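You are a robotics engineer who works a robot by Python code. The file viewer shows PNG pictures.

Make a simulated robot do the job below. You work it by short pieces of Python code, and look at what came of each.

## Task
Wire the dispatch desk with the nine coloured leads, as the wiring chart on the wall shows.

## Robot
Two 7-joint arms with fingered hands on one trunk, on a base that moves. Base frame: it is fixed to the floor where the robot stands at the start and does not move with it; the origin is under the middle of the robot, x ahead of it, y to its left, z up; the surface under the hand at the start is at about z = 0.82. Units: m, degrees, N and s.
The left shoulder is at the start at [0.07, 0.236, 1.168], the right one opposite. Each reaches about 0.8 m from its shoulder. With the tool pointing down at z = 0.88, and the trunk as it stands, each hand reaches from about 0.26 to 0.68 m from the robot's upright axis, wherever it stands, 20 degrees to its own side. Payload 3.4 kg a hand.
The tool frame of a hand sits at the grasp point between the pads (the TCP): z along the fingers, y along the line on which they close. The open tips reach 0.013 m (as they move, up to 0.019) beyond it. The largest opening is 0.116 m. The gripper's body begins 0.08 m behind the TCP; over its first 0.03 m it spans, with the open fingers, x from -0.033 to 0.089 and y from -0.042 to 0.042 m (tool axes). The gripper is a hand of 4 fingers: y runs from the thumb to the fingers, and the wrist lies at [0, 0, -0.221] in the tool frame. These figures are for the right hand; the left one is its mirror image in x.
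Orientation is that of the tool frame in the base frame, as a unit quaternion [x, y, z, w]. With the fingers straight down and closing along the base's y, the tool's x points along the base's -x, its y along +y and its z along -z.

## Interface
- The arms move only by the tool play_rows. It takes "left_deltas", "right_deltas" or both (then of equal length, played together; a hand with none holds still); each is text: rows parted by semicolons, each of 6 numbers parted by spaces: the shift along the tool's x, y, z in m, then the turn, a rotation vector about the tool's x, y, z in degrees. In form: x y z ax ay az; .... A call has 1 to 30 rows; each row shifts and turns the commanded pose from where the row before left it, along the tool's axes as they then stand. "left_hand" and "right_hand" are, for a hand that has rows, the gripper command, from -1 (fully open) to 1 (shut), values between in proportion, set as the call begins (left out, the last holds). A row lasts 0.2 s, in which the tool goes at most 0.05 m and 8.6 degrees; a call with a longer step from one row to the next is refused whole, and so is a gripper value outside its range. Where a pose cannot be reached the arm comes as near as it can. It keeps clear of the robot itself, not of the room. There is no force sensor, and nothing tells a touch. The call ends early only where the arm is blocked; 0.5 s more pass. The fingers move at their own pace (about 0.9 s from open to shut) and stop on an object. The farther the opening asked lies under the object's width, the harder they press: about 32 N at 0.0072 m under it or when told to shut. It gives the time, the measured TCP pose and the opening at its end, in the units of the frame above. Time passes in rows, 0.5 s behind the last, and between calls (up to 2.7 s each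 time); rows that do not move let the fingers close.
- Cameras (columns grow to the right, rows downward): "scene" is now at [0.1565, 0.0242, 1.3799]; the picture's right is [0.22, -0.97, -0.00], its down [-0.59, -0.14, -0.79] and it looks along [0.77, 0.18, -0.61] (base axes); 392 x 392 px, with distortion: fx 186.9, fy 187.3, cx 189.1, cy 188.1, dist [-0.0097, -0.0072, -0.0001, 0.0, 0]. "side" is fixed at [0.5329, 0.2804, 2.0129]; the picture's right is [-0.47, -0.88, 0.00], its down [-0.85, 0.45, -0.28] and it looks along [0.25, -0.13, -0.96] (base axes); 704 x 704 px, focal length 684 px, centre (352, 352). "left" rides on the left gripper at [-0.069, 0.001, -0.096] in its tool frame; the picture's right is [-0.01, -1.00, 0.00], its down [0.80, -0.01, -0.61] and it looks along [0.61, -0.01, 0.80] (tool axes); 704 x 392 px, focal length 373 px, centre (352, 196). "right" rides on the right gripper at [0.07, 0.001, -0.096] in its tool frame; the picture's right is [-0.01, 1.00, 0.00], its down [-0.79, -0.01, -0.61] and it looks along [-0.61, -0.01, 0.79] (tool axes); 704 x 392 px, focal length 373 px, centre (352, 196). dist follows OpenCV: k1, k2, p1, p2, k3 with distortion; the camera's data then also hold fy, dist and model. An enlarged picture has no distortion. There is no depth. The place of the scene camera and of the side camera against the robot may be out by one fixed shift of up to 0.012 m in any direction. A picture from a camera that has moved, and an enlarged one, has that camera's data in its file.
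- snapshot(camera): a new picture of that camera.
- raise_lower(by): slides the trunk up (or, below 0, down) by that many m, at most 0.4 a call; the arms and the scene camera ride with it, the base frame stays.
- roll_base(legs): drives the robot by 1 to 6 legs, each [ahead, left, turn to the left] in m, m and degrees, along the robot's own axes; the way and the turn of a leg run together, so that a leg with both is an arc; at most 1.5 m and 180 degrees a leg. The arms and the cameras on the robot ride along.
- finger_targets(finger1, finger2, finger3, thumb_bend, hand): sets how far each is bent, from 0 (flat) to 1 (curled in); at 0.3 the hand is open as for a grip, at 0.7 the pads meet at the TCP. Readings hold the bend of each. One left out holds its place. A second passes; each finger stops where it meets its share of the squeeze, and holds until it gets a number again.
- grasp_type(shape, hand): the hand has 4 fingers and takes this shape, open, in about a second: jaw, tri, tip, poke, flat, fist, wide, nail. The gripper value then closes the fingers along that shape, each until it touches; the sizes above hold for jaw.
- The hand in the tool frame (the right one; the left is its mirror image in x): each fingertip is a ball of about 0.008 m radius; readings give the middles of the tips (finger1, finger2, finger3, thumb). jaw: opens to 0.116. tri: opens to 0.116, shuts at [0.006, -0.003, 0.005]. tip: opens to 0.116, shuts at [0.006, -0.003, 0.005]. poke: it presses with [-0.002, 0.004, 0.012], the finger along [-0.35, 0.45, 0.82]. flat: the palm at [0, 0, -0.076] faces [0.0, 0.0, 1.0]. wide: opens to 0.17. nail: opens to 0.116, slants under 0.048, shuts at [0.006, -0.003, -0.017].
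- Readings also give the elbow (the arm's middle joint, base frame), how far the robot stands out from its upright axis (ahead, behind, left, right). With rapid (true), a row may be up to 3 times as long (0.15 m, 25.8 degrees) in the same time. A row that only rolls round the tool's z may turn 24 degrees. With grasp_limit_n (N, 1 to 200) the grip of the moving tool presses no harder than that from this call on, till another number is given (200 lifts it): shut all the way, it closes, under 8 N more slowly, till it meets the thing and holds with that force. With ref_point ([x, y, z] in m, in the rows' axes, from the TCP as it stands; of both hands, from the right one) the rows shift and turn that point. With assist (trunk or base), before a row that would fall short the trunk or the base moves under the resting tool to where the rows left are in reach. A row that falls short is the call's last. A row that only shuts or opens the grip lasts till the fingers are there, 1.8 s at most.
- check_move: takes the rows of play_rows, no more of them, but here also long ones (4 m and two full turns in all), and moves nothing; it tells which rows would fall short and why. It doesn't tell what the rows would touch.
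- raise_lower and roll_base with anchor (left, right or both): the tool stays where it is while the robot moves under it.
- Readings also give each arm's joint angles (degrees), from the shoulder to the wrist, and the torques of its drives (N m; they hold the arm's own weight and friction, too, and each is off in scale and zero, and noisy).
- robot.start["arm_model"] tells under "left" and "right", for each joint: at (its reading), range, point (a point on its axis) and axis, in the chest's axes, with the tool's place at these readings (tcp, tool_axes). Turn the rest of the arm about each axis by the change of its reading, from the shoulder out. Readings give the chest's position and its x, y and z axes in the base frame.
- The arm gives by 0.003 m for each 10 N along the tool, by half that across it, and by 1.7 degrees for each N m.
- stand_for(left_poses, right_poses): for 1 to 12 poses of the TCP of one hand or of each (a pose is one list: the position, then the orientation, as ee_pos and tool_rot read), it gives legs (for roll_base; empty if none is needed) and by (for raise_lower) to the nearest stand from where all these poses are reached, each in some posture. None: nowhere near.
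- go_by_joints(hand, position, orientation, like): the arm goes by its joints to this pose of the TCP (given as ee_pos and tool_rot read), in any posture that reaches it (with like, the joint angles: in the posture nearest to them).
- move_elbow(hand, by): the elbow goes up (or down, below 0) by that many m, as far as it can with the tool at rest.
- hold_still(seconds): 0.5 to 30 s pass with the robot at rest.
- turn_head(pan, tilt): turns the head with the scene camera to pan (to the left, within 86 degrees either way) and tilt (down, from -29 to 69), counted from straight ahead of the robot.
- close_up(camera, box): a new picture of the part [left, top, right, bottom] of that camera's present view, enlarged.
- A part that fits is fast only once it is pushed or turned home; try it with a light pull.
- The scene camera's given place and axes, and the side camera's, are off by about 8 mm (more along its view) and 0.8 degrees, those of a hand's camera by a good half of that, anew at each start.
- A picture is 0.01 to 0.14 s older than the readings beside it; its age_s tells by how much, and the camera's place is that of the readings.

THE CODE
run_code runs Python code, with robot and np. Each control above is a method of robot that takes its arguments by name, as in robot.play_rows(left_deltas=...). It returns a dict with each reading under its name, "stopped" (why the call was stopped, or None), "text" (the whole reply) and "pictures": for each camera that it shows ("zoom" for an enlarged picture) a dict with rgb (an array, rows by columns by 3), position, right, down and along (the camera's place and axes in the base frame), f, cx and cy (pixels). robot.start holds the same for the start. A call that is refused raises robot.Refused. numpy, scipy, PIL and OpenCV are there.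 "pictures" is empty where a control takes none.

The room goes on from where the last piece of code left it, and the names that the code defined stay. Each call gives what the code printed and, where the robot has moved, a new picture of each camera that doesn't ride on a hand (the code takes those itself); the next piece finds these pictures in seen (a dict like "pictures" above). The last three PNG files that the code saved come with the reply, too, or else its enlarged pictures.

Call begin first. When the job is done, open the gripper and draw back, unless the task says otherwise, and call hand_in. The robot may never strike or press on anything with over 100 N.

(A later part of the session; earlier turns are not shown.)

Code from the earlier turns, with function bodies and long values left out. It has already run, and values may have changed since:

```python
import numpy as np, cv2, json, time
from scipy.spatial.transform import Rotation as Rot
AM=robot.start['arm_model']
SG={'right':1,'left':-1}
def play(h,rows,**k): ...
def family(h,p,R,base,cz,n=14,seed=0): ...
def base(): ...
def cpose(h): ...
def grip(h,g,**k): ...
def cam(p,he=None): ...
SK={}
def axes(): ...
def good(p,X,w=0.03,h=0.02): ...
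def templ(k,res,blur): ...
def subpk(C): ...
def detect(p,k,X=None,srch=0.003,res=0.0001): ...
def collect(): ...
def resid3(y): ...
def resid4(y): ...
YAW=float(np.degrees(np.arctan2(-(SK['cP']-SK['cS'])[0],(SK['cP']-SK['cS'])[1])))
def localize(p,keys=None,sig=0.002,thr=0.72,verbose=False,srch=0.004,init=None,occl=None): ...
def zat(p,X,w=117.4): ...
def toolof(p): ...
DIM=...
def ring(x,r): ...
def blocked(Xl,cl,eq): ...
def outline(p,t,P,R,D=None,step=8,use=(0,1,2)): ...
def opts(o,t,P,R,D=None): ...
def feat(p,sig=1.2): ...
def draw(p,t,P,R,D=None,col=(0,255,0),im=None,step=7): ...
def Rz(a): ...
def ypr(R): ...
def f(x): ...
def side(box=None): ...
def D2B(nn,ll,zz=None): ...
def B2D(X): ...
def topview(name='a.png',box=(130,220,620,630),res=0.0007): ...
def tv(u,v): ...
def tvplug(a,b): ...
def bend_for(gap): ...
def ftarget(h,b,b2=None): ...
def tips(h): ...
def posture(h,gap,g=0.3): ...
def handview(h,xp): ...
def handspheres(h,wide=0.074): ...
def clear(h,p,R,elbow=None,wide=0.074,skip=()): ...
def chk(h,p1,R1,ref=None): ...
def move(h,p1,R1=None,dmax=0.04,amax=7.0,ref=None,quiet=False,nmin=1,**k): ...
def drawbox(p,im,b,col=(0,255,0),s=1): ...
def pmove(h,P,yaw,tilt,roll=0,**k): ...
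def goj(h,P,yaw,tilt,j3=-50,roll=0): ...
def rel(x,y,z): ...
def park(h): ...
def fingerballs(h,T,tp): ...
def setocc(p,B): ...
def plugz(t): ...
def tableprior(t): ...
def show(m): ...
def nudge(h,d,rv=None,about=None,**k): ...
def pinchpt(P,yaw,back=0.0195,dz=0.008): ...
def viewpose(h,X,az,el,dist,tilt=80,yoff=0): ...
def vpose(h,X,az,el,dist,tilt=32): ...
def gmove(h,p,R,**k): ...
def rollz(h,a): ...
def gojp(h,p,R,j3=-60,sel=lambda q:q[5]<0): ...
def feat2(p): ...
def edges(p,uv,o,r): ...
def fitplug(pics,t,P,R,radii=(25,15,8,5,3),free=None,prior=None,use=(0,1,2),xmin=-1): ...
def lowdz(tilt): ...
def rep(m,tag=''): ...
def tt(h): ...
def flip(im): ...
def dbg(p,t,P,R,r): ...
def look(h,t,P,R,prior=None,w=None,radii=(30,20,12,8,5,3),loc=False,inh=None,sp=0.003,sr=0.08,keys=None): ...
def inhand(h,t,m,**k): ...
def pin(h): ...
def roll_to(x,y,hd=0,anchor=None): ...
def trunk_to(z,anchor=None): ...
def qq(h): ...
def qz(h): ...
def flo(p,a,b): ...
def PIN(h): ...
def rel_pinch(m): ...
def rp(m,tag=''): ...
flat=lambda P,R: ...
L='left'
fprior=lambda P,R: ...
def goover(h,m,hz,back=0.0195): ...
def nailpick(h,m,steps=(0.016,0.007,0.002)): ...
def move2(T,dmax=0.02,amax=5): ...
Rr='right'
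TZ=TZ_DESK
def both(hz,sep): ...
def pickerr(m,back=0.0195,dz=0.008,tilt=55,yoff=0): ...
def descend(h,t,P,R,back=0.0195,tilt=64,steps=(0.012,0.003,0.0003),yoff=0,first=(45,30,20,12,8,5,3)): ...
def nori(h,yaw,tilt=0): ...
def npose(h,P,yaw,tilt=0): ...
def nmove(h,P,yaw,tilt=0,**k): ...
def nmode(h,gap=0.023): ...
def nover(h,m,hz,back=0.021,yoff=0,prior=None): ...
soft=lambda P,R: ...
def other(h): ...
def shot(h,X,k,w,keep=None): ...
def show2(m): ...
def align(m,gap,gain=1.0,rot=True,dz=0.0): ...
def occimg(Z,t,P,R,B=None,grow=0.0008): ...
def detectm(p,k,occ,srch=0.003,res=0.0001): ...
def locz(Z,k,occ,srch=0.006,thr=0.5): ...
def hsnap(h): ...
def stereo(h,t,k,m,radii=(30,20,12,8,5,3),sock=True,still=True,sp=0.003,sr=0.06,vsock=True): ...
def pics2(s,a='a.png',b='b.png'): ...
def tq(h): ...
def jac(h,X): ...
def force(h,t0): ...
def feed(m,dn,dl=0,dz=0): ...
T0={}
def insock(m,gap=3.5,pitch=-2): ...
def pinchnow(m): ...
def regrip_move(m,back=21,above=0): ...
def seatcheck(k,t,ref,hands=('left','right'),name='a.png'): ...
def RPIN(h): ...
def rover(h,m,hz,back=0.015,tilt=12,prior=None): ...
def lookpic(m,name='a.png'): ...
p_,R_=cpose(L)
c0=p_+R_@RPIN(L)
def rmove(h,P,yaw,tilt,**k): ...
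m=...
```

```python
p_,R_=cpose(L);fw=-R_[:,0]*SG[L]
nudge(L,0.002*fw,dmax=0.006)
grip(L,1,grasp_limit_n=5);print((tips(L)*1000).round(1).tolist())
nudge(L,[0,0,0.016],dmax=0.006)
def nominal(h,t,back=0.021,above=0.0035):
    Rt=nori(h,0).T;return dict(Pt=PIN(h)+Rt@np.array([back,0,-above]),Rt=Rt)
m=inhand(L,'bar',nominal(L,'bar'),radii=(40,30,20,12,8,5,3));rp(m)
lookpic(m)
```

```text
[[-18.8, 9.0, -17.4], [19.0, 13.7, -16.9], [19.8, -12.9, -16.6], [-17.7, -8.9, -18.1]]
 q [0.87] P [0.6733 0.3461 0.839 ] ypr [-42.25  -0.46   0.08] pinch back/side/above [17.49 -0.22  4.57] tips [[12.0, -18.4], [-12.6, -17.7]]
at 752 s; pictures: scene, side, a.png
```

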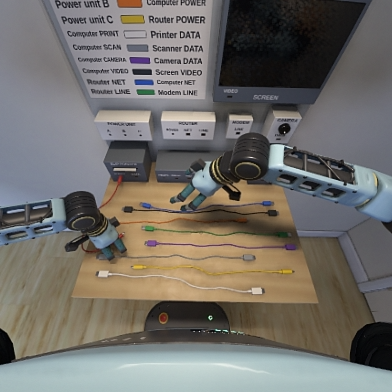

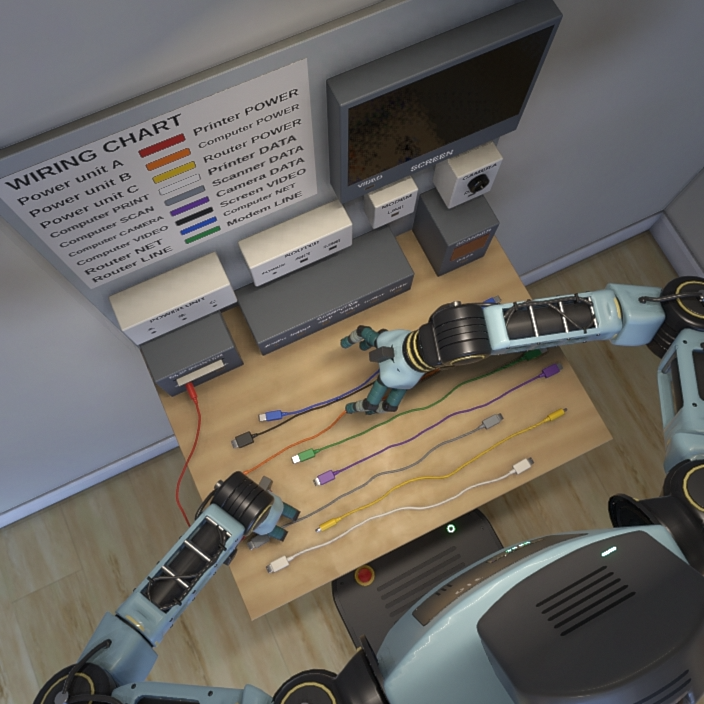

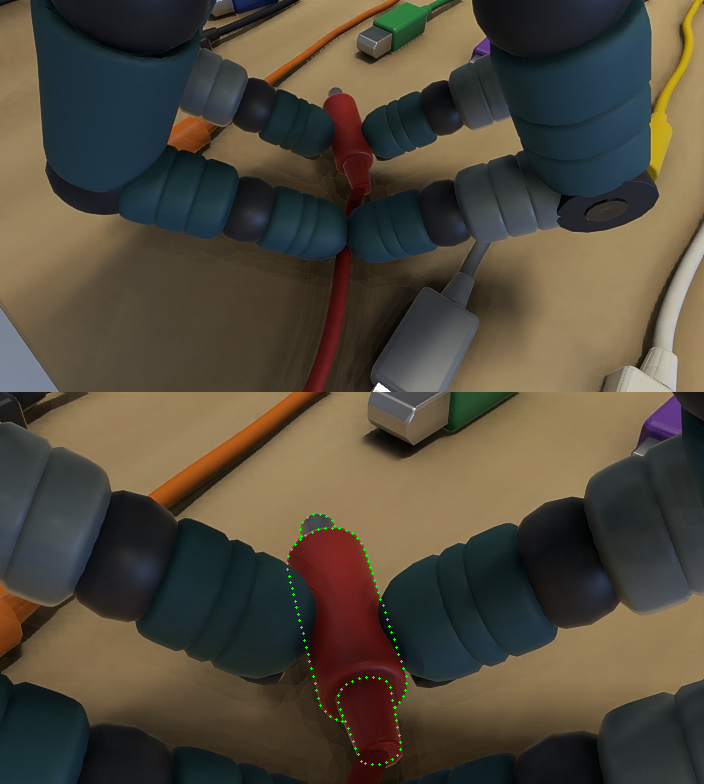

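```python
nudge(L,[0,0,-0.0155],dmax=0.006)
grip(L,1-2*0.0145/0.116,grasp_limit_n=200);print((tips(L)*1000).round(1).tolist())
m=look(L,'bar',m['P']-[0,0,0.0145],Rz(ypr(m['R'])[0]),tableprior('bar'),radii=(30,20,12,8,5,3));rp(m)
m=nover(L,m,0.0045,back=0.021,yoff=-2)
m=nover(L,m,0.002,back=0.021,yoff=-2)
lookpic(m,'b.png')
grip(L,1,grasp_limit_n=5);print((tips(L)*1000).round(1).tolist())
nudge(L,[0,0,0.016],dmax=0.006)
m=inhand(L,'bar',nominal(L,'bar'),radii=(40,30,20,12,8,5,3));rp(m);print('hand yaw',ypr(m['T'][1]@nori(L,0).T))
lookpic(m)
```

```text
[[-19.4, 15.3, -19.9], [19.2, 13.8, -18.1], [19.1, -13.5, -18.3], [-17.7, -14.5, -19.0]]
 q [0.79] P [0.671  0.346  0.8247] ypr [-36.25  -0.09   0.  ] pinch back/side/above [13.81 -1.45  3.66] tips [[16.5, -16.9], [-15.9, -16.9]]
 q [0.1] P [0.6714 0.3462 0.8248] ypr [-34.18   0.01   0.  ] pinch back/side/above [21.22 -2.25  4.06] tips [[15.4, -17.1], [-15.9, -16.9]]
 q [0.16] P [0.6736 0.3445 0.825 ] ypr [-33.15   0.02  -0.  ] pinch back/side/above [23.12 -0.58  3.97] tips [[15.0, -17.1], [-14.4, -17.1]]
[[-19.1, 9.3, -18.5], [19.0, 13.2, -17.6], [18.4, -13.0, -18.0], [-18.3, -6.1, -18.4]]
 q [0.18] P [0.6689 0.348  0.836 ] ypr [-29.91   0.81  -0.26] pinch back/side/above [17.44 -0.49  3.33] tips [[12.5, -18.0], [-12.4, -18.2]]
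hand yaw [-35.98   0.06  -0.29]
at 762 s; pictures: scene, side, b.png, a.png
```

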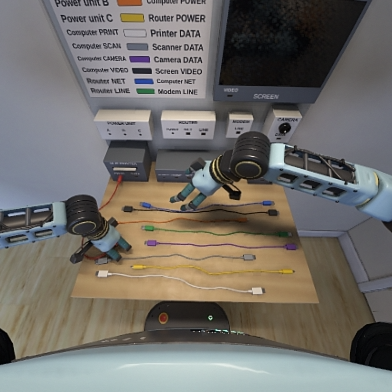

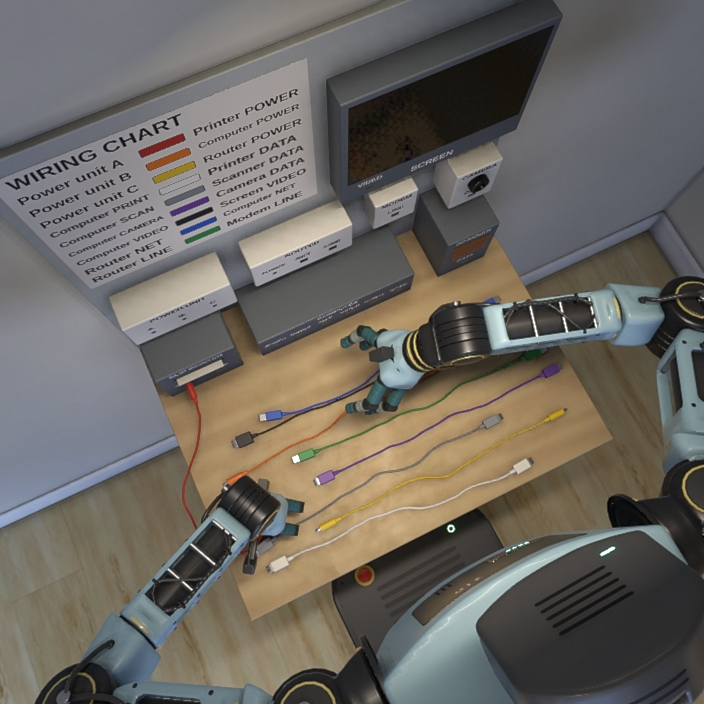

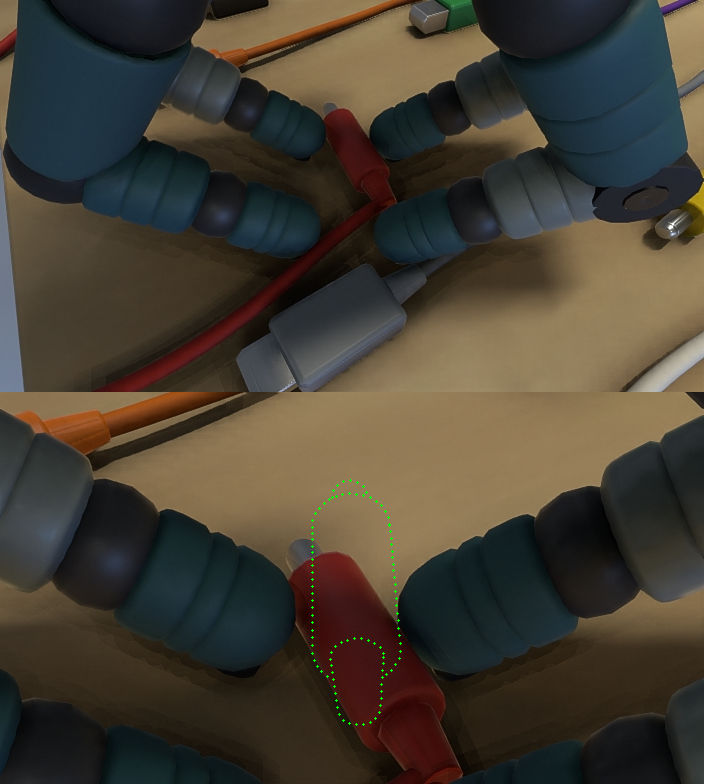

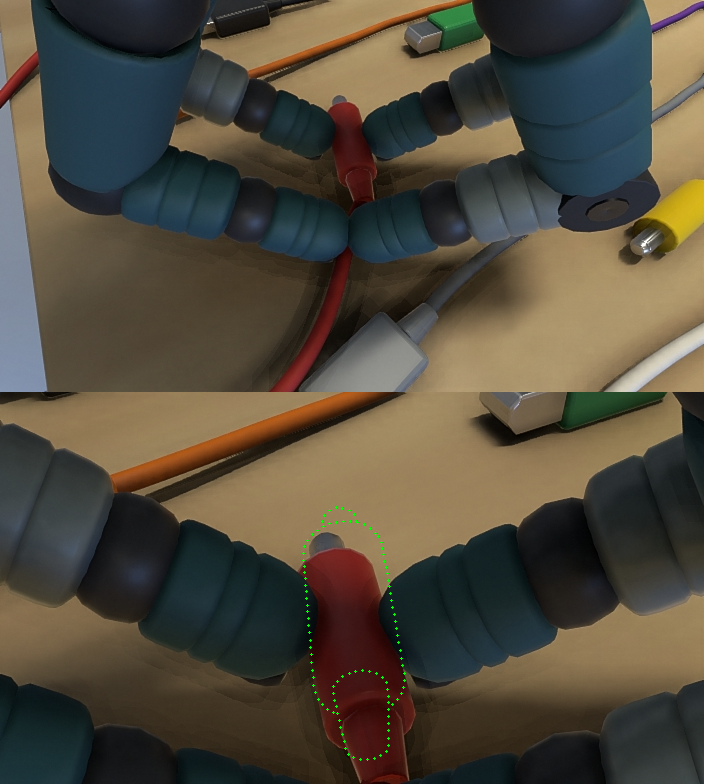

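```python
lib32='''
def nominal(h,t,back=0.021,above=0.0035,yaw=0,tilt=0):
    Rt=nori(h,0,tilt).T@Rz(yaw);return dict(Pt=PIN(h)+Rt@np.array([back,0,-above]),Rt=Rt)
def inhand2(h,t,backs=(0.021,0.013),yaws=(0,10,-10),good=0.75,above=0.0035,tilt=0):
    A=hsnap(h);T=toolof(A);X=T[0]+T[1]@PIN(h)
    Z=zat(A,X,w=max(117.4,0.066*373/np.linalg.norm(X-cam(A)[0])*704/392));setocc(Z,fingerballs(h,T,A['tips']));best=None
    for b in backs:
        for y in yaws:
            g=nominal(h,t,b,above,y,tilt);P0=T[0]+T[1]@g['Pt'];R0=T[1]@g['Rt']
            def prior(P,Rr):
                rv=Rot.from_matrix(R0.T@Rr).as_rotvec();d=R0.T@(P-P0)
                return np.r_[d/np.array([0.006,0.003,0.0012]),rv/np.array([0.003 if t=='bar' else 0.05,0.05,0.15])]
            P,R,D,q=fitplug([Z],t,P0,R0,radii=(40,30,20,12,8,5,3),prior=prior)
            if q and (best is None or q[0]>best[2][0]): best=(P,R,q)
            if best and best[2][0]>good: break
        if best and best[2][0]>good: break
    P,R,q=best;m=dict(P=P,R=R,q=q,T=T,Z=Z,A=A,t=t,h=h,Pt=T[1].T@(P-T[0]),Rt=T[1].T@R)
    print('in hand q',q,'pinch',rel_pinch(m),'yaw/pitch/roll in hand',ypr(nori(h,0,tilt)@m['Rt']));return m
'''
open('lib32.py','w').write(lib32);exec(lib32)
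m=inhand2(L,'bar');lookpic(m)
```

```text
in hand q [0.91] pinch [12.05  0.1   4.25] yaw/pitch/roll in hand [11.38 -0.63  0.01]
at 762 s; pictures: a.png
```

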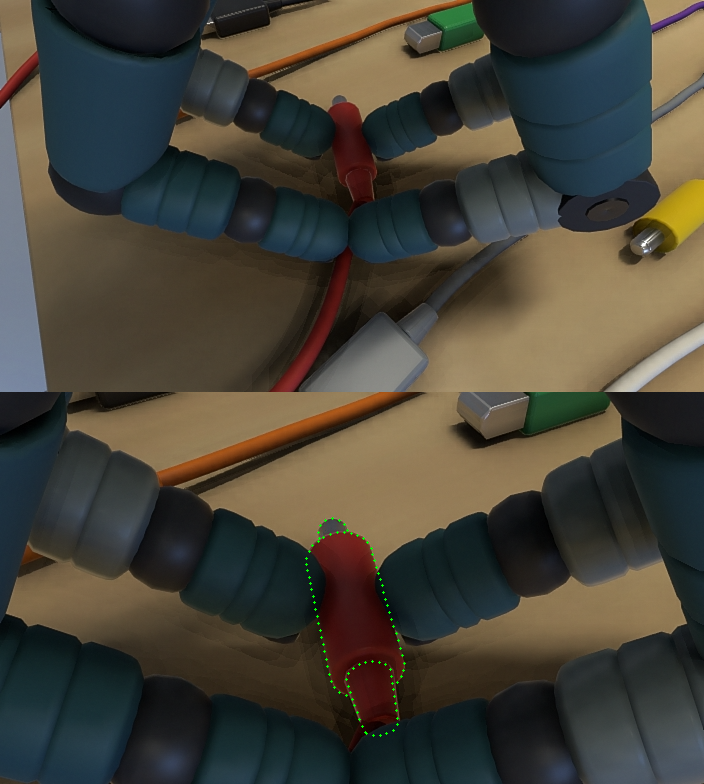

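```python
p_,R_=cpose(Rr);gmove(Rr,p_+[-0.05,-0.30,0.06],R_)
def plugto(m,P,yaw,pitch=0,**k):
    """move so that the held plug's shoulder comes to P"""
    Rp=Rz(yaw)@Rot.from_euler('y',pitch,degrees=True).as_matrix();R=Rp@m['Rt'].T
    return gmove(m['h'],np.array(P)-R@m['Pt'],R,ref=PIN(m['h']),**k)
nudge(L,[0,0,0.09],dmax=0.015)
plugto(m,D2B(0.66,0.16,0.93),-85,dmax=0.02,amax=5)
plugto(m,D2B(0.655,0.085,0.86),-95,dmax=0.015,amax=5)
m=inhand(L,'bar',m);rp(m)
lookpic(m);_=topview('b.png')
```

```text
right err mm [-0.8 -3.1 -1.4] deg [ 0.  -0.1 -0.2] q [59, 102, -64, 123, 121, -59, -144] elbow [ 0.35 -0.36  1.27]
left err mm [ 0.1  3.7 -0.2] deg [ 0.1  0.3 -0.2] q [73, 23, -92, 111, 72, -88, -97] elbow [0.64 0.46 1.16]
left err mm [-0.5  1.8  0.7] deg [-0.2  0.2 -0.3] q [67, 6, -98, 91, 66, -82, -106] elbow [0.63 0.38 1.13]
 q [0.93] P [0.6578 0.051  0.8585] ypr [-95.49   0.11   0.2 ] pinch back/side/above [13.39 -0.01  5.62] tips [[12.5, -18.0], [-12.4, -18.2]]
at 773 s; pictures: scene, side, a.png, b.png
```

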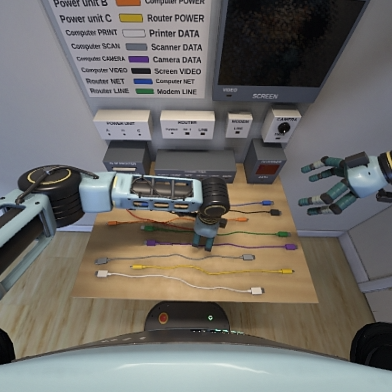

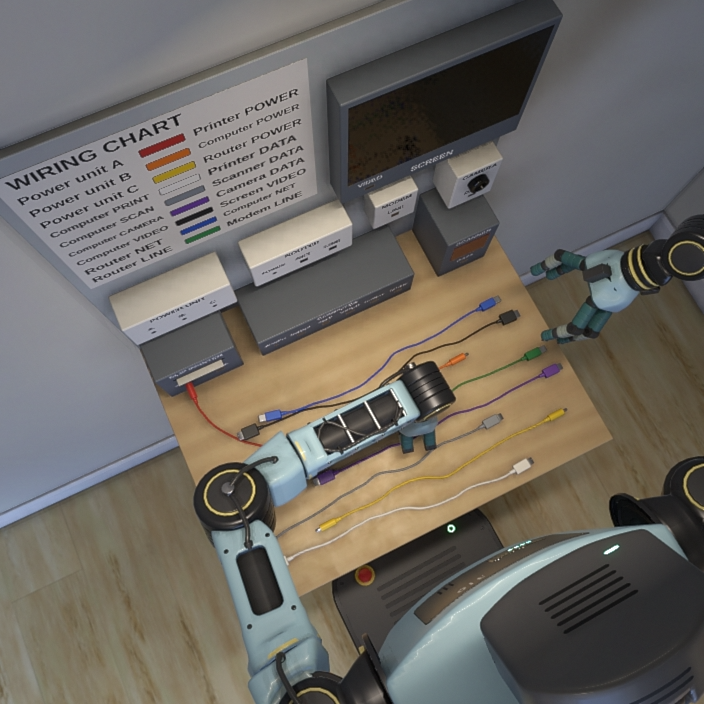

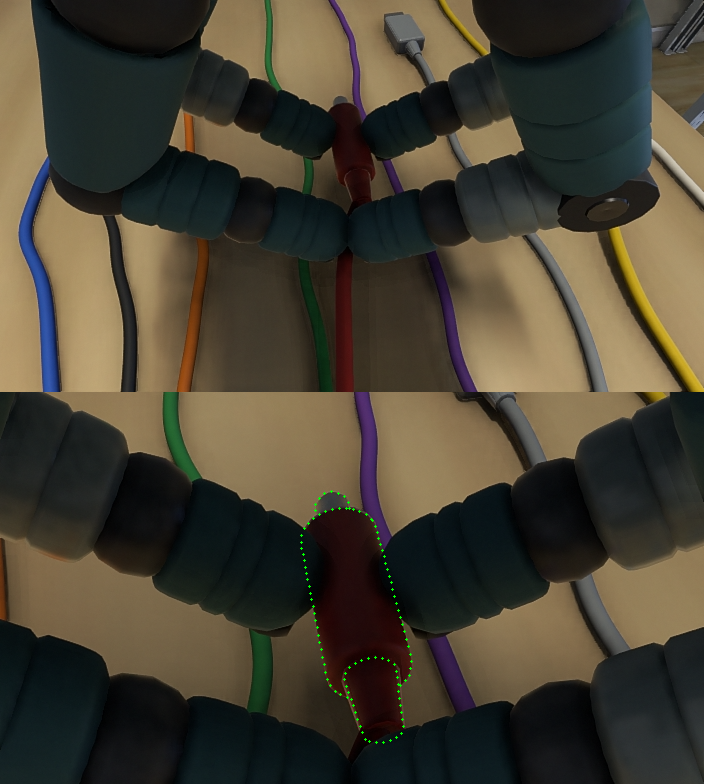

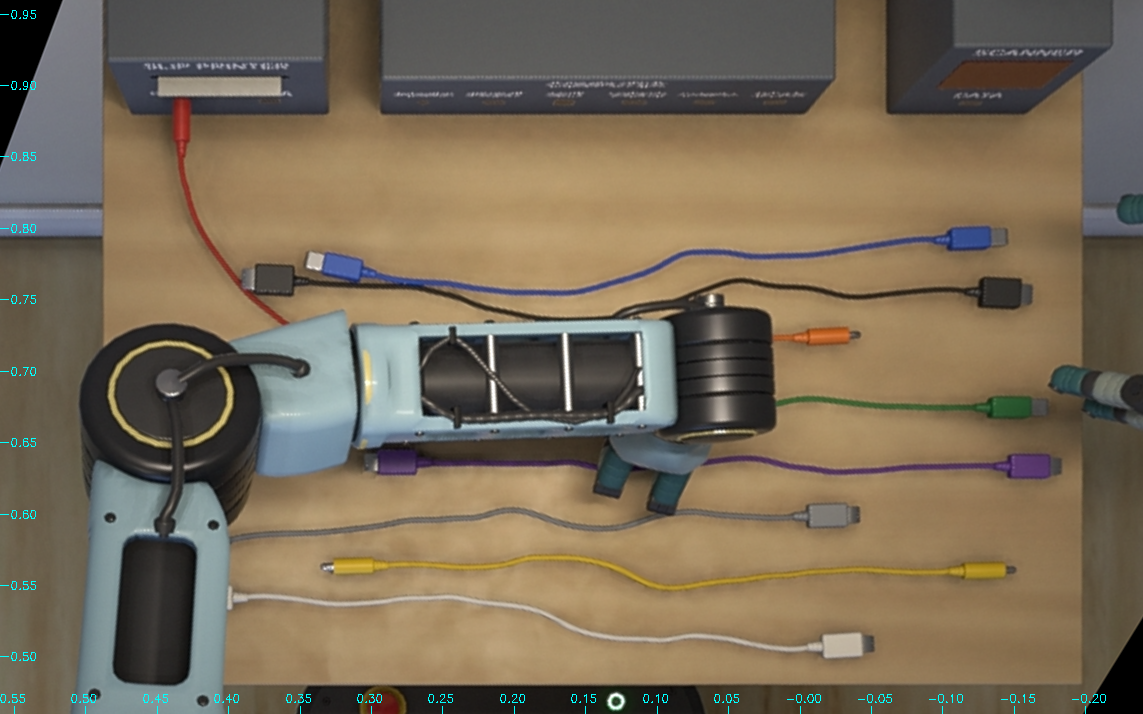

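```python
plugto(m,D2B(0.651,0.088,plugz('bar')+0.012),-97,dmax=0.01)
m=inhand(L,'bar',m);rp(m)
pz=(m['T'][0]+m['T'][1]@PIN(L))[2];nudge(L,[0,0,TZ+0.0095-pz],dmax=0.005)
grip(L,1-2*0.018/0.116,grasp_limit_n=200);print((tips(L)*1000).round(1).tolist())
nudge(L,[0,0,0.006],dmax=0.005);play(L,[[0]*6]*3)
def relook(h,t,P,yaw,shifts=((0,0,0),(0.005,0,0),(-0.005,0,0),(0,0.005,0),(0,-0.005,0),(0,0,15),(0,0,-15),(0,-0.005,15),(0,0.005,-15)),good=0.7,w=None):
    A=hsnap(h);T=toolof(A);P=np.array([P[0],P[1],plugz(t)]);X=P-Rz(yaw)[:,0]*0.012
    Z=zat(A,X,w=w or max(117.4,0.066*373/np.linalg.norm(X-cam(A)[0])*704/392));setocc(Z,fingerballs(h,T,A['tips']));best=None
    for a,b,y in shifts:
        R0=Rz(yaw+y);P1,R1,D,q=fitplug([Z],t,X+Rz(yaw)@[a,b,0]+R0[:,0]*0.012,R0,radii=(45,30,20,12,8,5,3),prior=tableprior(t))
        if q and (best is None or q[0]>best[2][0]): best=(P1,R1,q)
        if best and best[2][0]>good: break
    P,R,q=best;m=dict(P=P,R=R,q=q,T=T,Z=Z,A=A,t=t,h=h,Pt=T[1].T@(P-T[0]),Rt=T[1].T@R);rp(m);return m
m=relook(L,'bar',m['P'],-97);lookpic(m)
```

```text
left err mm [-0.6  2.2 -0.1] deg [-0.3  0.  -0.1] q [65, 6, -100, 90, 65, -80, -108] elbow [0.63 0.38 1.12]
 q [0.89] P [0.6541 0.0575 0.8378] ypr [-96.94   0.59  -0.03] pinch back/side/above [12.41  0.17  4.72] tips [[12.5, -18.0], [-12.4, -18.2]]
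[[-18.5, 13.5, -20.1], [18.3, 15.4, -19.9], [19.4, -13.7, -19.8], [-19.2, -15.7, -20.0]]
 q [0.86] P [0.6542 0.0564 0.8249] ypr [-107.86    0.21    0.01] pinch back/side/above [12.14  1.52  6.94] tips [[16.4, -16.8], [-17.0, -17.0]]
at 778 s; pictures: scene, side, a.png
```

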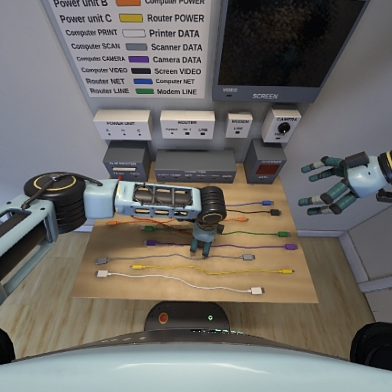

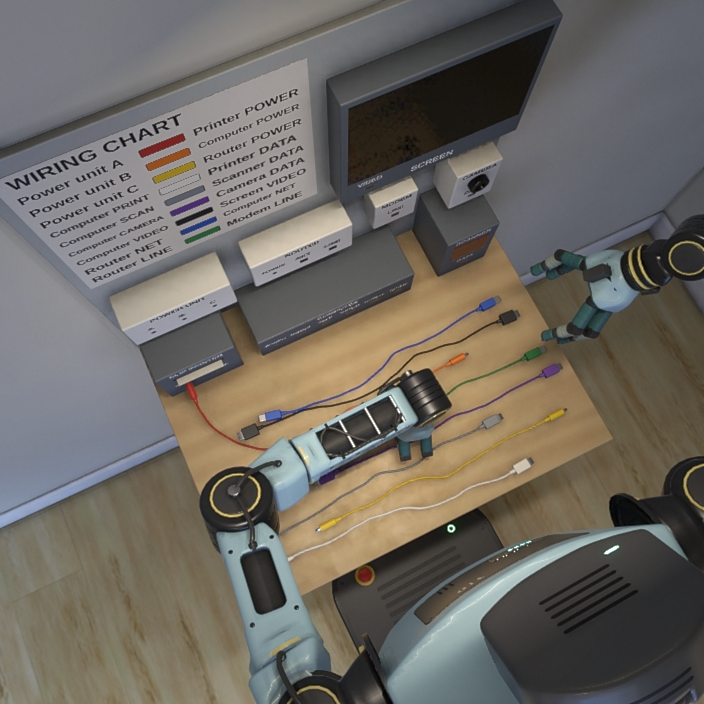

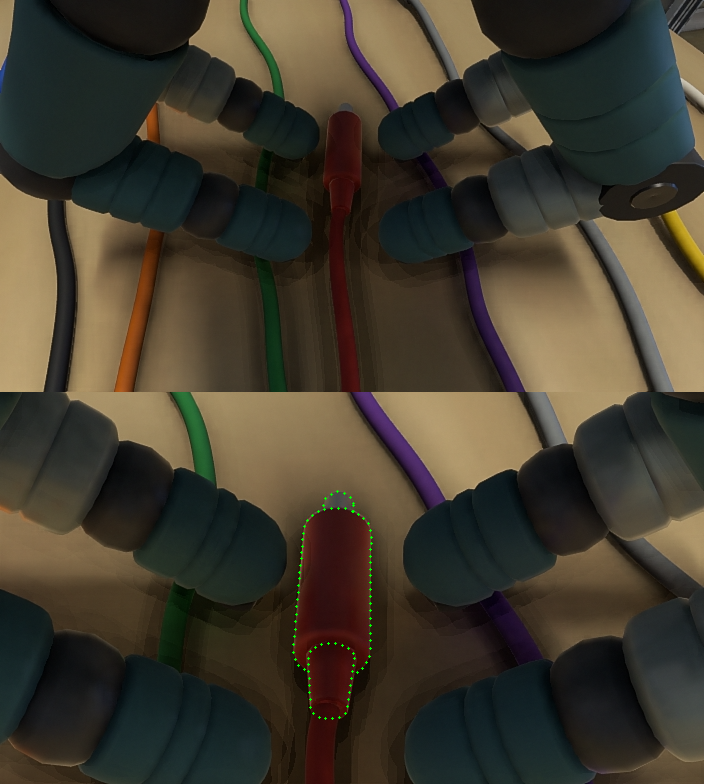

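```python
for hz in (0.007,0.002):
    m=nover(L,m,hz)
grip(L,1,grasp_limit_n=5);print((tips(L)*1000).round(1).tolist())
nudge(L,[0,0,0.016],dmax=0.006)
m=inhand2(L,'bar');lookpic(m,'b.png')
assert m['q'][0]>0.6
nudge(L,[0,0.015,0.07],dmax=0.015)
plugto(m,D2B(0.68,0.22,1.0),-70,dmax=0.02,amax=5)
plugto(m,D2B(0.76,0.38,1.02),-20,dmax=0.02,amax=5)
m=inhand(L,'bar',m);rp(m);lookpic(m)
```

```text
q [0.8] P [0.6539 0.0573 0.8241] ypr [-107.78    0.2     0.01] pinch back/side/above [21.09  0.25  6.69] tips [[16.4, -16.8], [-17.0, -17.0]]
 q [0.8] P [0.6541 0.0561 0.8234] ypr [-107.79    0.19    0.01] pinch back/side/above [21.43 -0.63  3.58] tips [[16.4, -16.8], [-17.0, -17.0]]
[[-19.6, 3.4, -16.6], [19.4, 11.8, -18.0], [19.0, -11.6, -17.6], [-19.2, -15.0, -18.9]]
in hand q [0.87] pinch [22.2   0.53  5.05] yaw/pitch/roll in hand [-6.23 -0.34 -0.01]
left err mm [-1.5  2.9 -1.7] deg [ 0.1 -0.   0.1] q [76, 37, -82, 122, 80, -96, -70] elbow [0.61 0.52 1.18]
left err mm [ 0.3  1.7 -0.3] deg [-0.   0.2  0. ] q [75, 58, -75, 117, 84, -96, -46] elbow [0.55 0.6  1.2 ]
 q [0.83] P [0.7775 0.3429 1.0181] ypr [-18.91   0.44   0.19] pinch back/side/above [23.63  0.38  6.55] tips [[10.9, -17.7], [-11.3, -17.1]]
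at 789 s; pictures: scene, side, b.png, a.png
```

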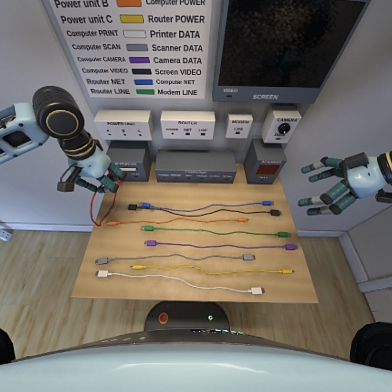

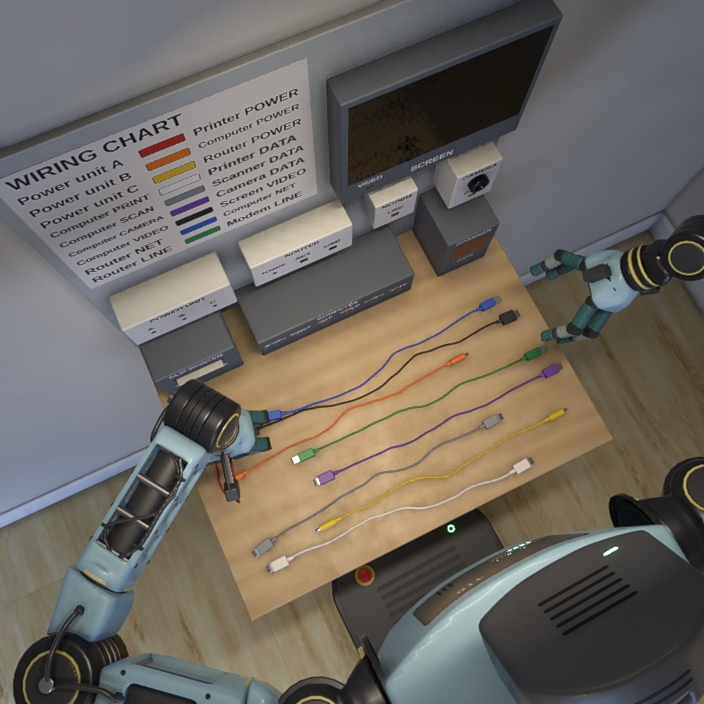

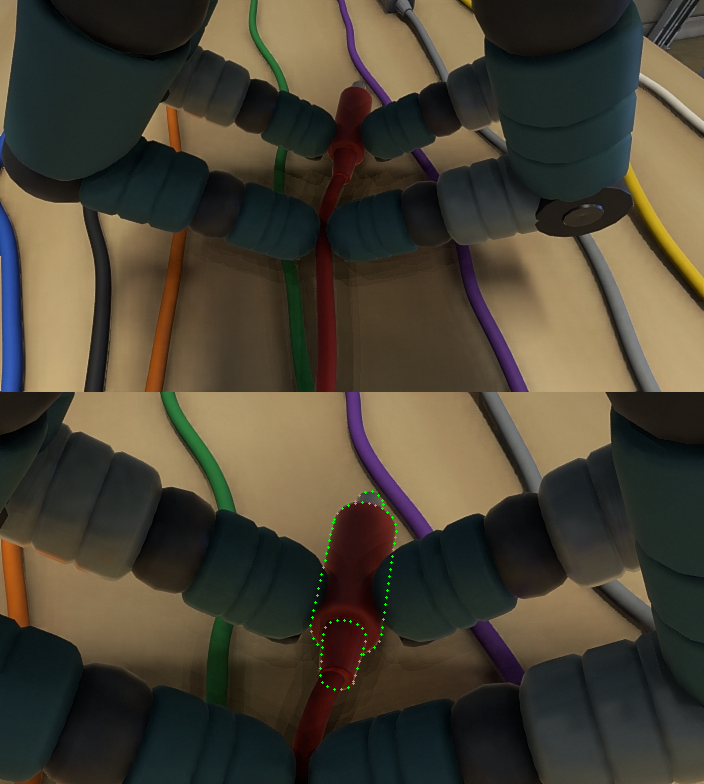

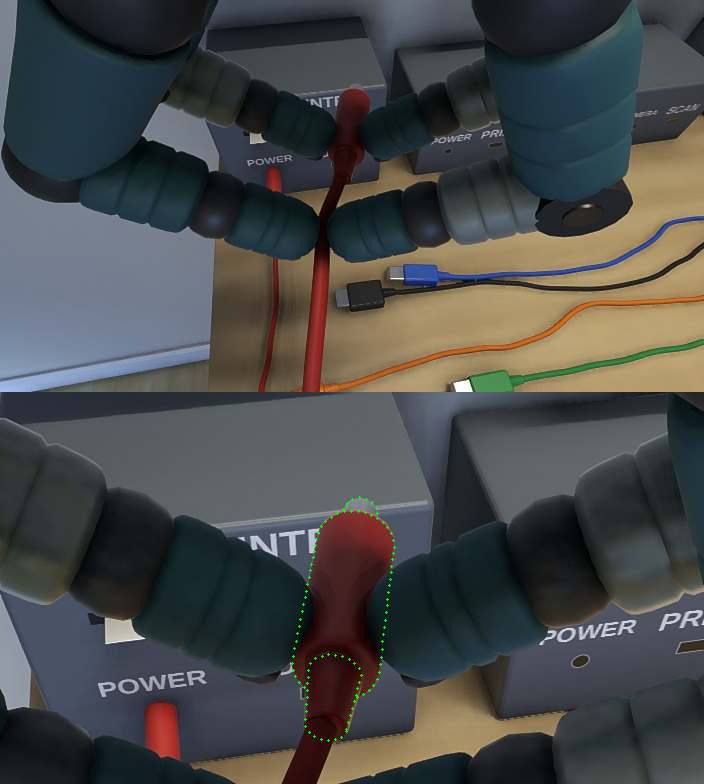

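```python
n_,l_,z_=axes();X=SK['pA']-0.015*n_
for az,el,dist,tilt in [(66,10,0.28,36),(66,5,0.28,30),(60,8,0.26,34)]:
    p_,R_=vpose(Rr,X,az,el,dist,tilt=tilt);print(az,el,p_.round(3),clear(Rr,p_,R_,wide=0.056),chk(Rr,p_,R_)['text'][:150])
    for cz in (1.24,1.33):
        print('   ',cz,[(np.round(f[0]).astype(int).tolist(),round(f[1])) for f in family(Rr,p_,R_,base(),cz,n=5) if f[0][5]<0][:5])
Rp=Rz(YAW);R_=Rp@m['Rt'].T;p_=SK['pA']-0.004*n_-R_@m['Pt'];print(clear(L,p_,R_))
for cz in (1.24,1.33):
    print('   ',cz,[(np.round(f[0]).astype(int).tolist(),round(f[1])) for f in family(L,p_,R_,base(),cz,n=6) if f[0][5]<0][:6])
print(AM[L]['range'])
```

```text
66 10 [0.864 0.239 1.025] [(32.4, 'router', 2), (38.7, 'power', 1), (81.9, 'wall', 2)] every row is in reach
right fingertips at the last pose, as now bent (base frame): [[0.812, 0.248, 1.01], [0.825, 0.276, 1.033], [0.918, 0.234, 1.033]
    1.24 [([113, 5, -130, 78, 139, -27, -111], 17), ([91, 15, -98, 78, 95, -47, -95], 38), ([67, 11, -65, 78, 68, -68, -98], 34), ([47, -7, -32, 78, 38, -88, -113], 16)]
    1.33 [([100, 3, -130, 73, 128, -22, -109], 17), ([79, 13, -98, 73, 87, -42, -97], 36), ([57, 9, -65, 73, 61, -61, -104], 32), ([38, -7, -32, 73, 34, -77, -121], 16)]
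66 5 [0.861 0.232 0.989] [(33.7, 'router', 2), (42.9, 'power', 1), (81.7, 'computer', 4)] every row is in reach
right fingertips at the last pose, as now bent (base frame): [[0.809, 0.24, 0.975], [0.822, 0.269, 0.995], [0.915, 0.228, 0.995]
    1.24 [([109, 2, -130, 74, 134, -32, -108], 17), ([87, 12, -98, 74, 93, -52, -95], 35), ([65, 8, -65, 74, 65, -72, -100], 31), ([45, -9, -32, 74, 33, -90, -115], 14)]
    1.33 [([95, 0, -130, 67, 124, -27, -108], 17), ([76, 9, -98, 67, 85, -46, -99], 32), ([55, 6, -65, 67, 58, -64, -106], 29), ([38, -9, -32, 67, 29, -78, -122], 14)]
60 8 [0.857 0.261 1.008] [(36.3, 'power', 2), (43.8, 'router', 2), (86.6, 'printer', 4)] every row is in reach
right fingertips at the last pose, as now bent (base frame): [[0.806, 0.276, 0.994], [0.821, 0.302, 1.016], [0.91, 0.251, 1.016]
    1.24 [([112, -1, -130, 77, 127, -26, -92], 17), ([89, 10, -98, 77, 86, -49, -81], 33), ([64, 6, -65, 77, 59, -70, -89], 29), ([43, -13, -32, 77, 27, -87, -108], 10)]
    1.33 [([98, -2, -130, 71, 113, -22, -87], 17), ([77, 7, -98, 71, 77, -43, -84], 30), ([54, 4, -65, 71, 52, -62, -95], 27), ([35, -13, -32, 71, 23, -76, -114], 10)]
[(13.0, 'power', 10), (47.0, 'wall', 18), (73.0, 'printer', 0)]
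    1.24 [([109, 29, -130, 66, 119, -71, -61], 17), ([96, 35, -104, 66, 99, -82, -57], 33), ([81, 35, -78, 66, 81, -93, -57], 22), ([67, 30, -52, 66, 61, -104, -61], 11), ([57, 18, -26, 66, 35, -114, -71], 1)]
    1.33 [([98, 27, -130, 61, 116, -63, -62], 17), ([85, 33, -104, 61, 95, -74, -59], 41), ([72, 33, -78, 61, 76, -84, -59], 31), ([59, 28, -52, 61, 56, -94, -64], 21), ([50, 17, -26, 61, 31, -103, -73], 12), ([46, 1, 0, 61, 1, -107, -87], 8)]
[[-66.0, 170.0], [-23.0, 147.0], [-147.0, 147.0], [2.0, 144.0], [-164.0, 164.0], [-115.0, 115.0], [-172.0, 172.0]]
at 789 s; pictures: scene, side
```

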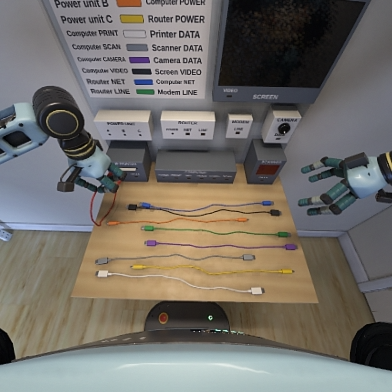

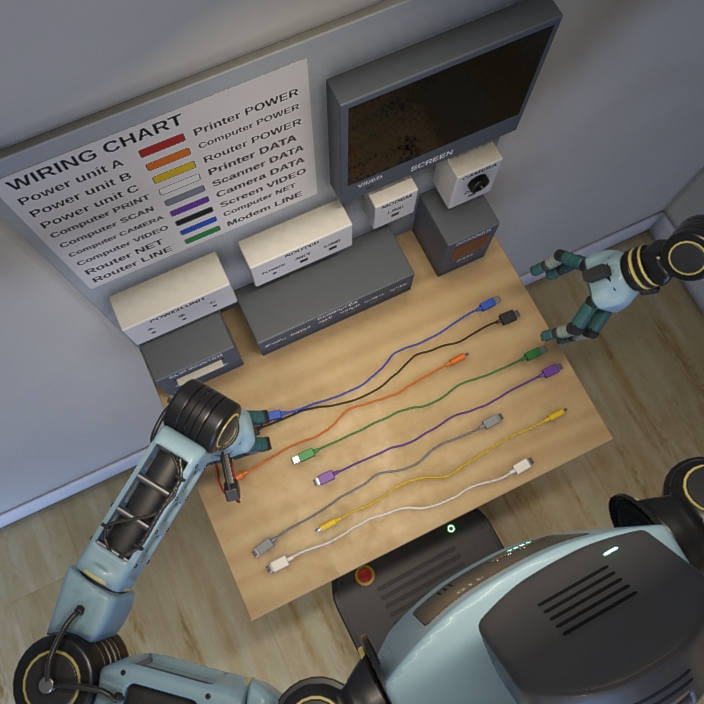

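```python
def prepose(m,k,gap,dz=0):
    R=Rz(YAW)@m['Rt'].T;return SK[k]-(gap+DIM[m['t']][4])/1000*axes()[0]+[0,0,dz/1000]-R@m['Pt'],R
move2({L:prepose(m,'pA',20),Rr:vpose(Rr,X,66,5,0.28,tilt=30)},dmax=0.035,amax=6)
s=stereo(L,'bar','pA',m,radii=(40,30,20,12,8,5,3),still=False)
print((tips(L)*1000).round(1).tolist())
pics2(s)
```

```text
left [-0.4  0.5 -0.2] [-0.2  0.1  0. ] [80, 41, -77, 77, 81, -94, -52]
right [ 1.2 -1.6  0.4] [-0.  -0.   0.2] [73, 11, -77, 75, 75, -65, -96]
q [0.8, 0.75] sock 0.94 0.96 tip n/l/z [-21.18  -1.11   0.29] yaw/pitch/roll [0.8 1.7 0.2] pinch [21.04  0.13  4.31]
[[-19.6, 3.4, -16.6], [18.9, 10.9, -17.7], [18.5, -11.3, -17.1], [-19.0, -13.8, -18.3]]
at 795 s; pictures: scene, side, a.png, b.png
```

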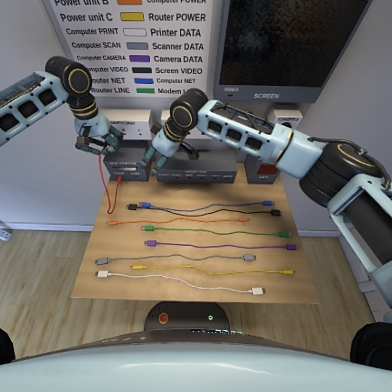

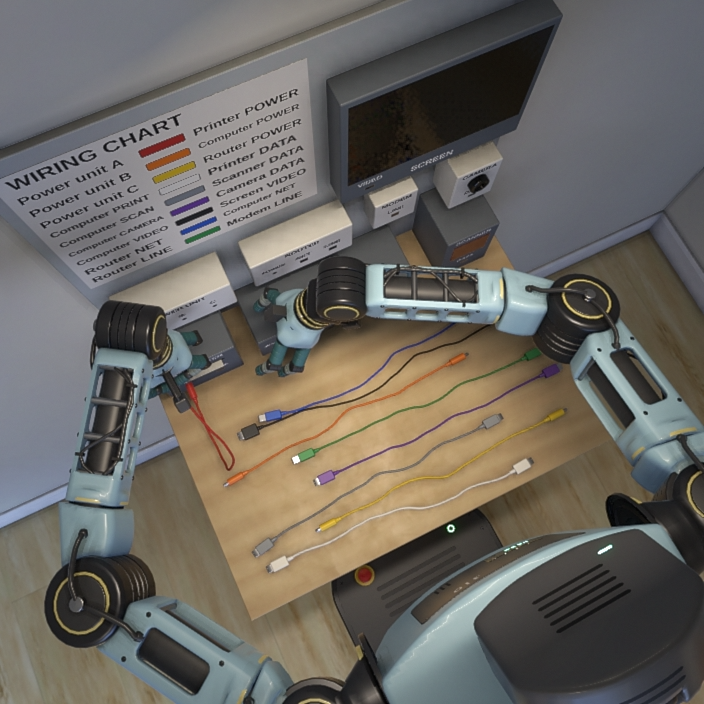

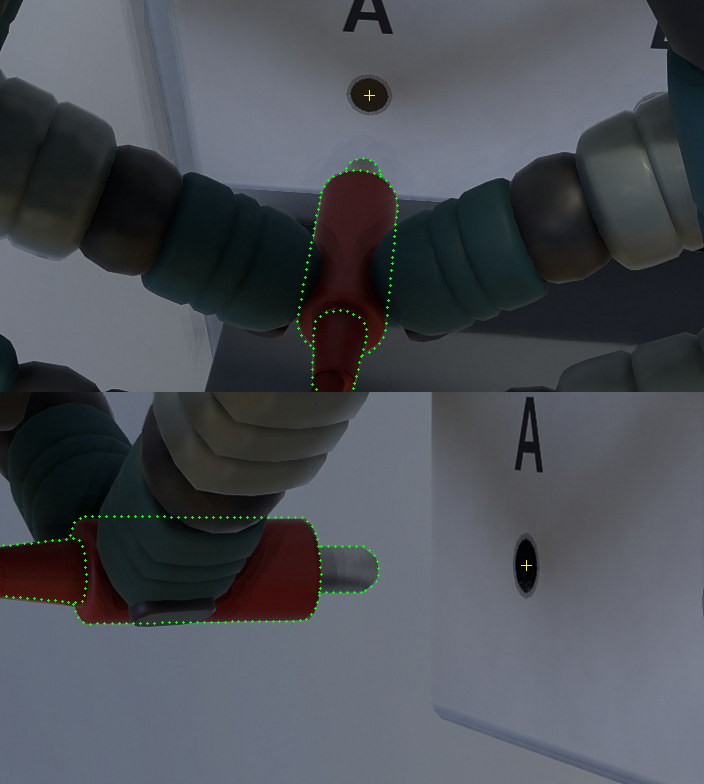

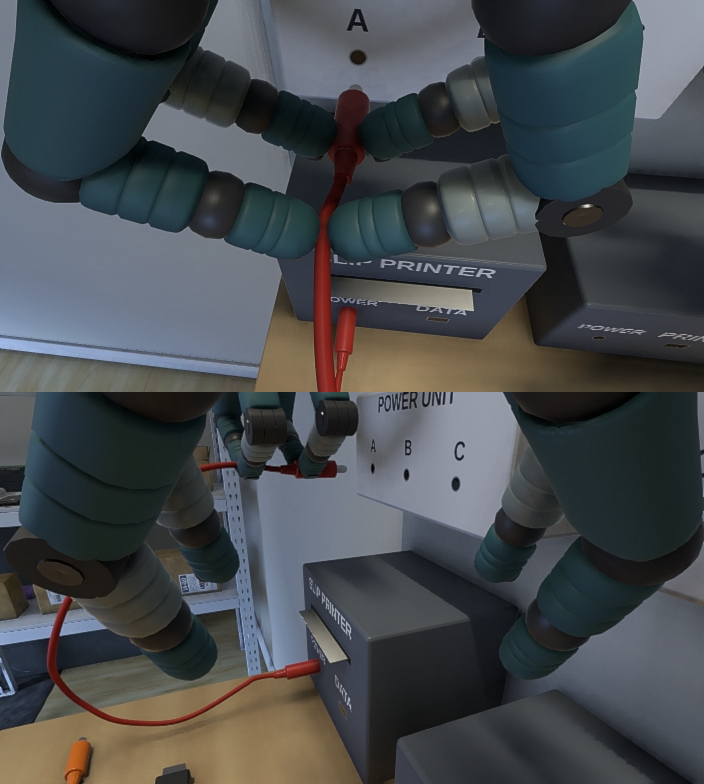

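```python
lib33='''
VREF={}
def stereo(h,t,k,m,radii=(30,20,12,8,5,3),sock=True,still=False,sp=0.003,sr=0.06,vsock=True,quiet=False):
    v=other(h)
    if still: play(h,[[0]*6])
    A=hsnap(h);V=hsnap(v);same=m.get('k')==k
    if same and m.get('adc') is not None: A['dc']=m['adc']
    rdc=None;vdel=m.get('vdel') if same else None
    if same and m.get('vdc') is not None: V['dc']=m['vdc']
    if VREF.get(k):
        Zr=zat(V,SK[VREF[k]],w=117.4)
        if same and m.get('rdc') is not None: Zr['dc']=m['rdc']
        if locz(Zr,VREF[k],np.zeros(Zr['rgb'].shape[:2],np.uint8)):
            rdc=Zr['dc'];V['dc']=rdc+(vdel if vdel is not None else 0)
    p,R=toolof(A);P=p+R@m['Pt'];Rp=R@m['Rt'];X=(P-0.03*Rp[:,0]+SK[k]+0.004*axes()[0])/2
    span=max(0.055,np.linalg.norm(P-0.03*Rp[:,0]-SK[k])+0.018)
    Z=zat(A,X,w=min(700,max(117.4,span*373/np.linalg.norm(X-cam(A)[0])*704/392*0.85)))
    Zv=zat(V,X,w=min(700,max(117.4,span*373/np.linalg.norm(X-cam(V)[0])*1.2)))
    T=toolof(Z);B=fingerballs(h,T,A['tips'])
    Z['ok']=sock and locz(Z,k,occimg(Z,t,P,Rp,B),srch=0.003 if same else 0.007)
    T=toolof(Z);P0=T[0]+T[1]@m['Pt'];R0=T[1]@m['Rt'];B=fingerballs(h,T,A['tips']);setocc(Z,B)
    Zv['ok']=vsock and locz(Zv,k,occimg(Zv,t,P0,R0,B,0.0012),srch=0.003 if same else 0.007)
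    if Zv['ok'] and rdc is not None and (not same or m['tip'][0]<-3): vdel=Zv['dc']-rdc
    if not Zv['ok'] and rdc is None and same and m.get('vcam') is not None: Zv.update(m['vcam'])
    setocc(Zv,B)
    def prior(P,Rr):
        rv=Rot.from_matrix(R0.T@Rr).as_rotvec()
        return np.r_[(P-P0)/sp,rv[0]/(0.003 if t=='bar' else sr),rv[1:]/sr]
    P,R,D,q=fitplug([Z,Zv],t,P0,R0,radii=radii,prior=prior)
    o=dict(P=P,R=R,q=q,T=T,Z=Z,Zv=Zv,A=A,V=V,t=t,h=h,k=k,Pt=T[1].T@(P-T[0]),Rt=T[1].T@R,adc=Z.get('dc'),vdc=Zv.get('dc'),rdc=rdc,vdel=vdel,vcam={key:Zv[key] for key in('position','right','down','along','dc') if key in Zv})
    n,l,z=axes();tip=P+R[:,0]*DIM[t][4]/1000;d=tip-SK[k];o['tip']=np.array([d@n,d@l,d[2]])*1000
    o['ang']=Rot.from_matrix(Rz(YAW).T@R).as_euler('ZYX',degrees=True)
    if not quiet: print('q',q,'sock',Z['ok'],Zv['ok'],rdc is not None,'tip',o['tip'].round(1),'ypr',o['ang'].round(1),'pinch',rel_pinch(o).round(1))
    return o
def again(s,**k):
    k.setdefault('radii',(20,12,8,5,3));return stereo(s['h'],s['t'],s['k'],s,**k)
def homein(s,tol=0.45,dz=0.0):
    if s['tip'][0]<-12: align(s,8,dz=dz);s=again(s)
    for i in range(5):
        if min(s['q'])<0.4 or len(s['q'])<2 or not s['Z']['ok']: raise RuntimeError('poor view')
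        if s['tip'][0]>-4.2 and abs(s['tip'][1])<tol and abs(s['tip'][2]-dz)<tol and np.abs(s['ang'][:2]).max()<2: break
        align(s,3,gain=0.85,rot=np.abs(s['ang'][:2 if s['t']=='bar' else 3]).max()>1.2,dz=dz);s=again(s);globals()['s']=s
    return s
def enter(s,fmax=6,depth=6.0,step=2.5,nmax=6):
    h=s['h'];T0[h]=tq(h)
    for i in range(nmax):
        out=s['tip'][0]<0.3 and s['Z']['ok']
        feed(s,step,-0.6*s['tip'][1] if out else 0,-0.6*s['tip'][2] if out else 0)
        s=again(s,sock=s['tip'][0]<-1.5,vsock=s['tip'][0]<-4);globals()['s']=s
        if force(h,T0[h])[0]>fmax or s['tip'][0]>depth: break
    return s
'''
open('lib33.py','w').write(lib33);exec(lib33)
VREF['pA']='pB'
s=again(s)
s=homein(s)
s=enter(s,fmax=5.5,depth=5)
pics2(s)
```

```text
q [0.78, 0.71] sock 0.94 0.96 True tip [-21.2  -0.9   0.2] ypr [1.3 1.6 0.2] pinch [21.2  0.1  4.6]
q [0.88, 0.78] sock 0.95 0.94 True tip [-8.6 -0.8  0.7] ypr [0.2 0.5 0.3] pinch [21.8  0.   5.2]
q [0.84, 0.66] sock 0.93 0.92 True tip [-2.7 -0.7 -1.1] ypr [0.2 1.  0.2] pinch [22.   0.2  6.2]
q [0.17, 0.08] sock 0.96 0.97 True tip [-1.5  0.4 -2.8] ypr [1.5 6.2 0.3] pinch [23.8  0.7  4.8]
Traceback (most recent call last):
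  File "code110", line 56, in <module>
    s=homein(s)
RuntimeError: poor view
at 807 s; pictures: scene, side, 1268_zoom.png, 1269_zoom.png, 1270_zoom.png
```

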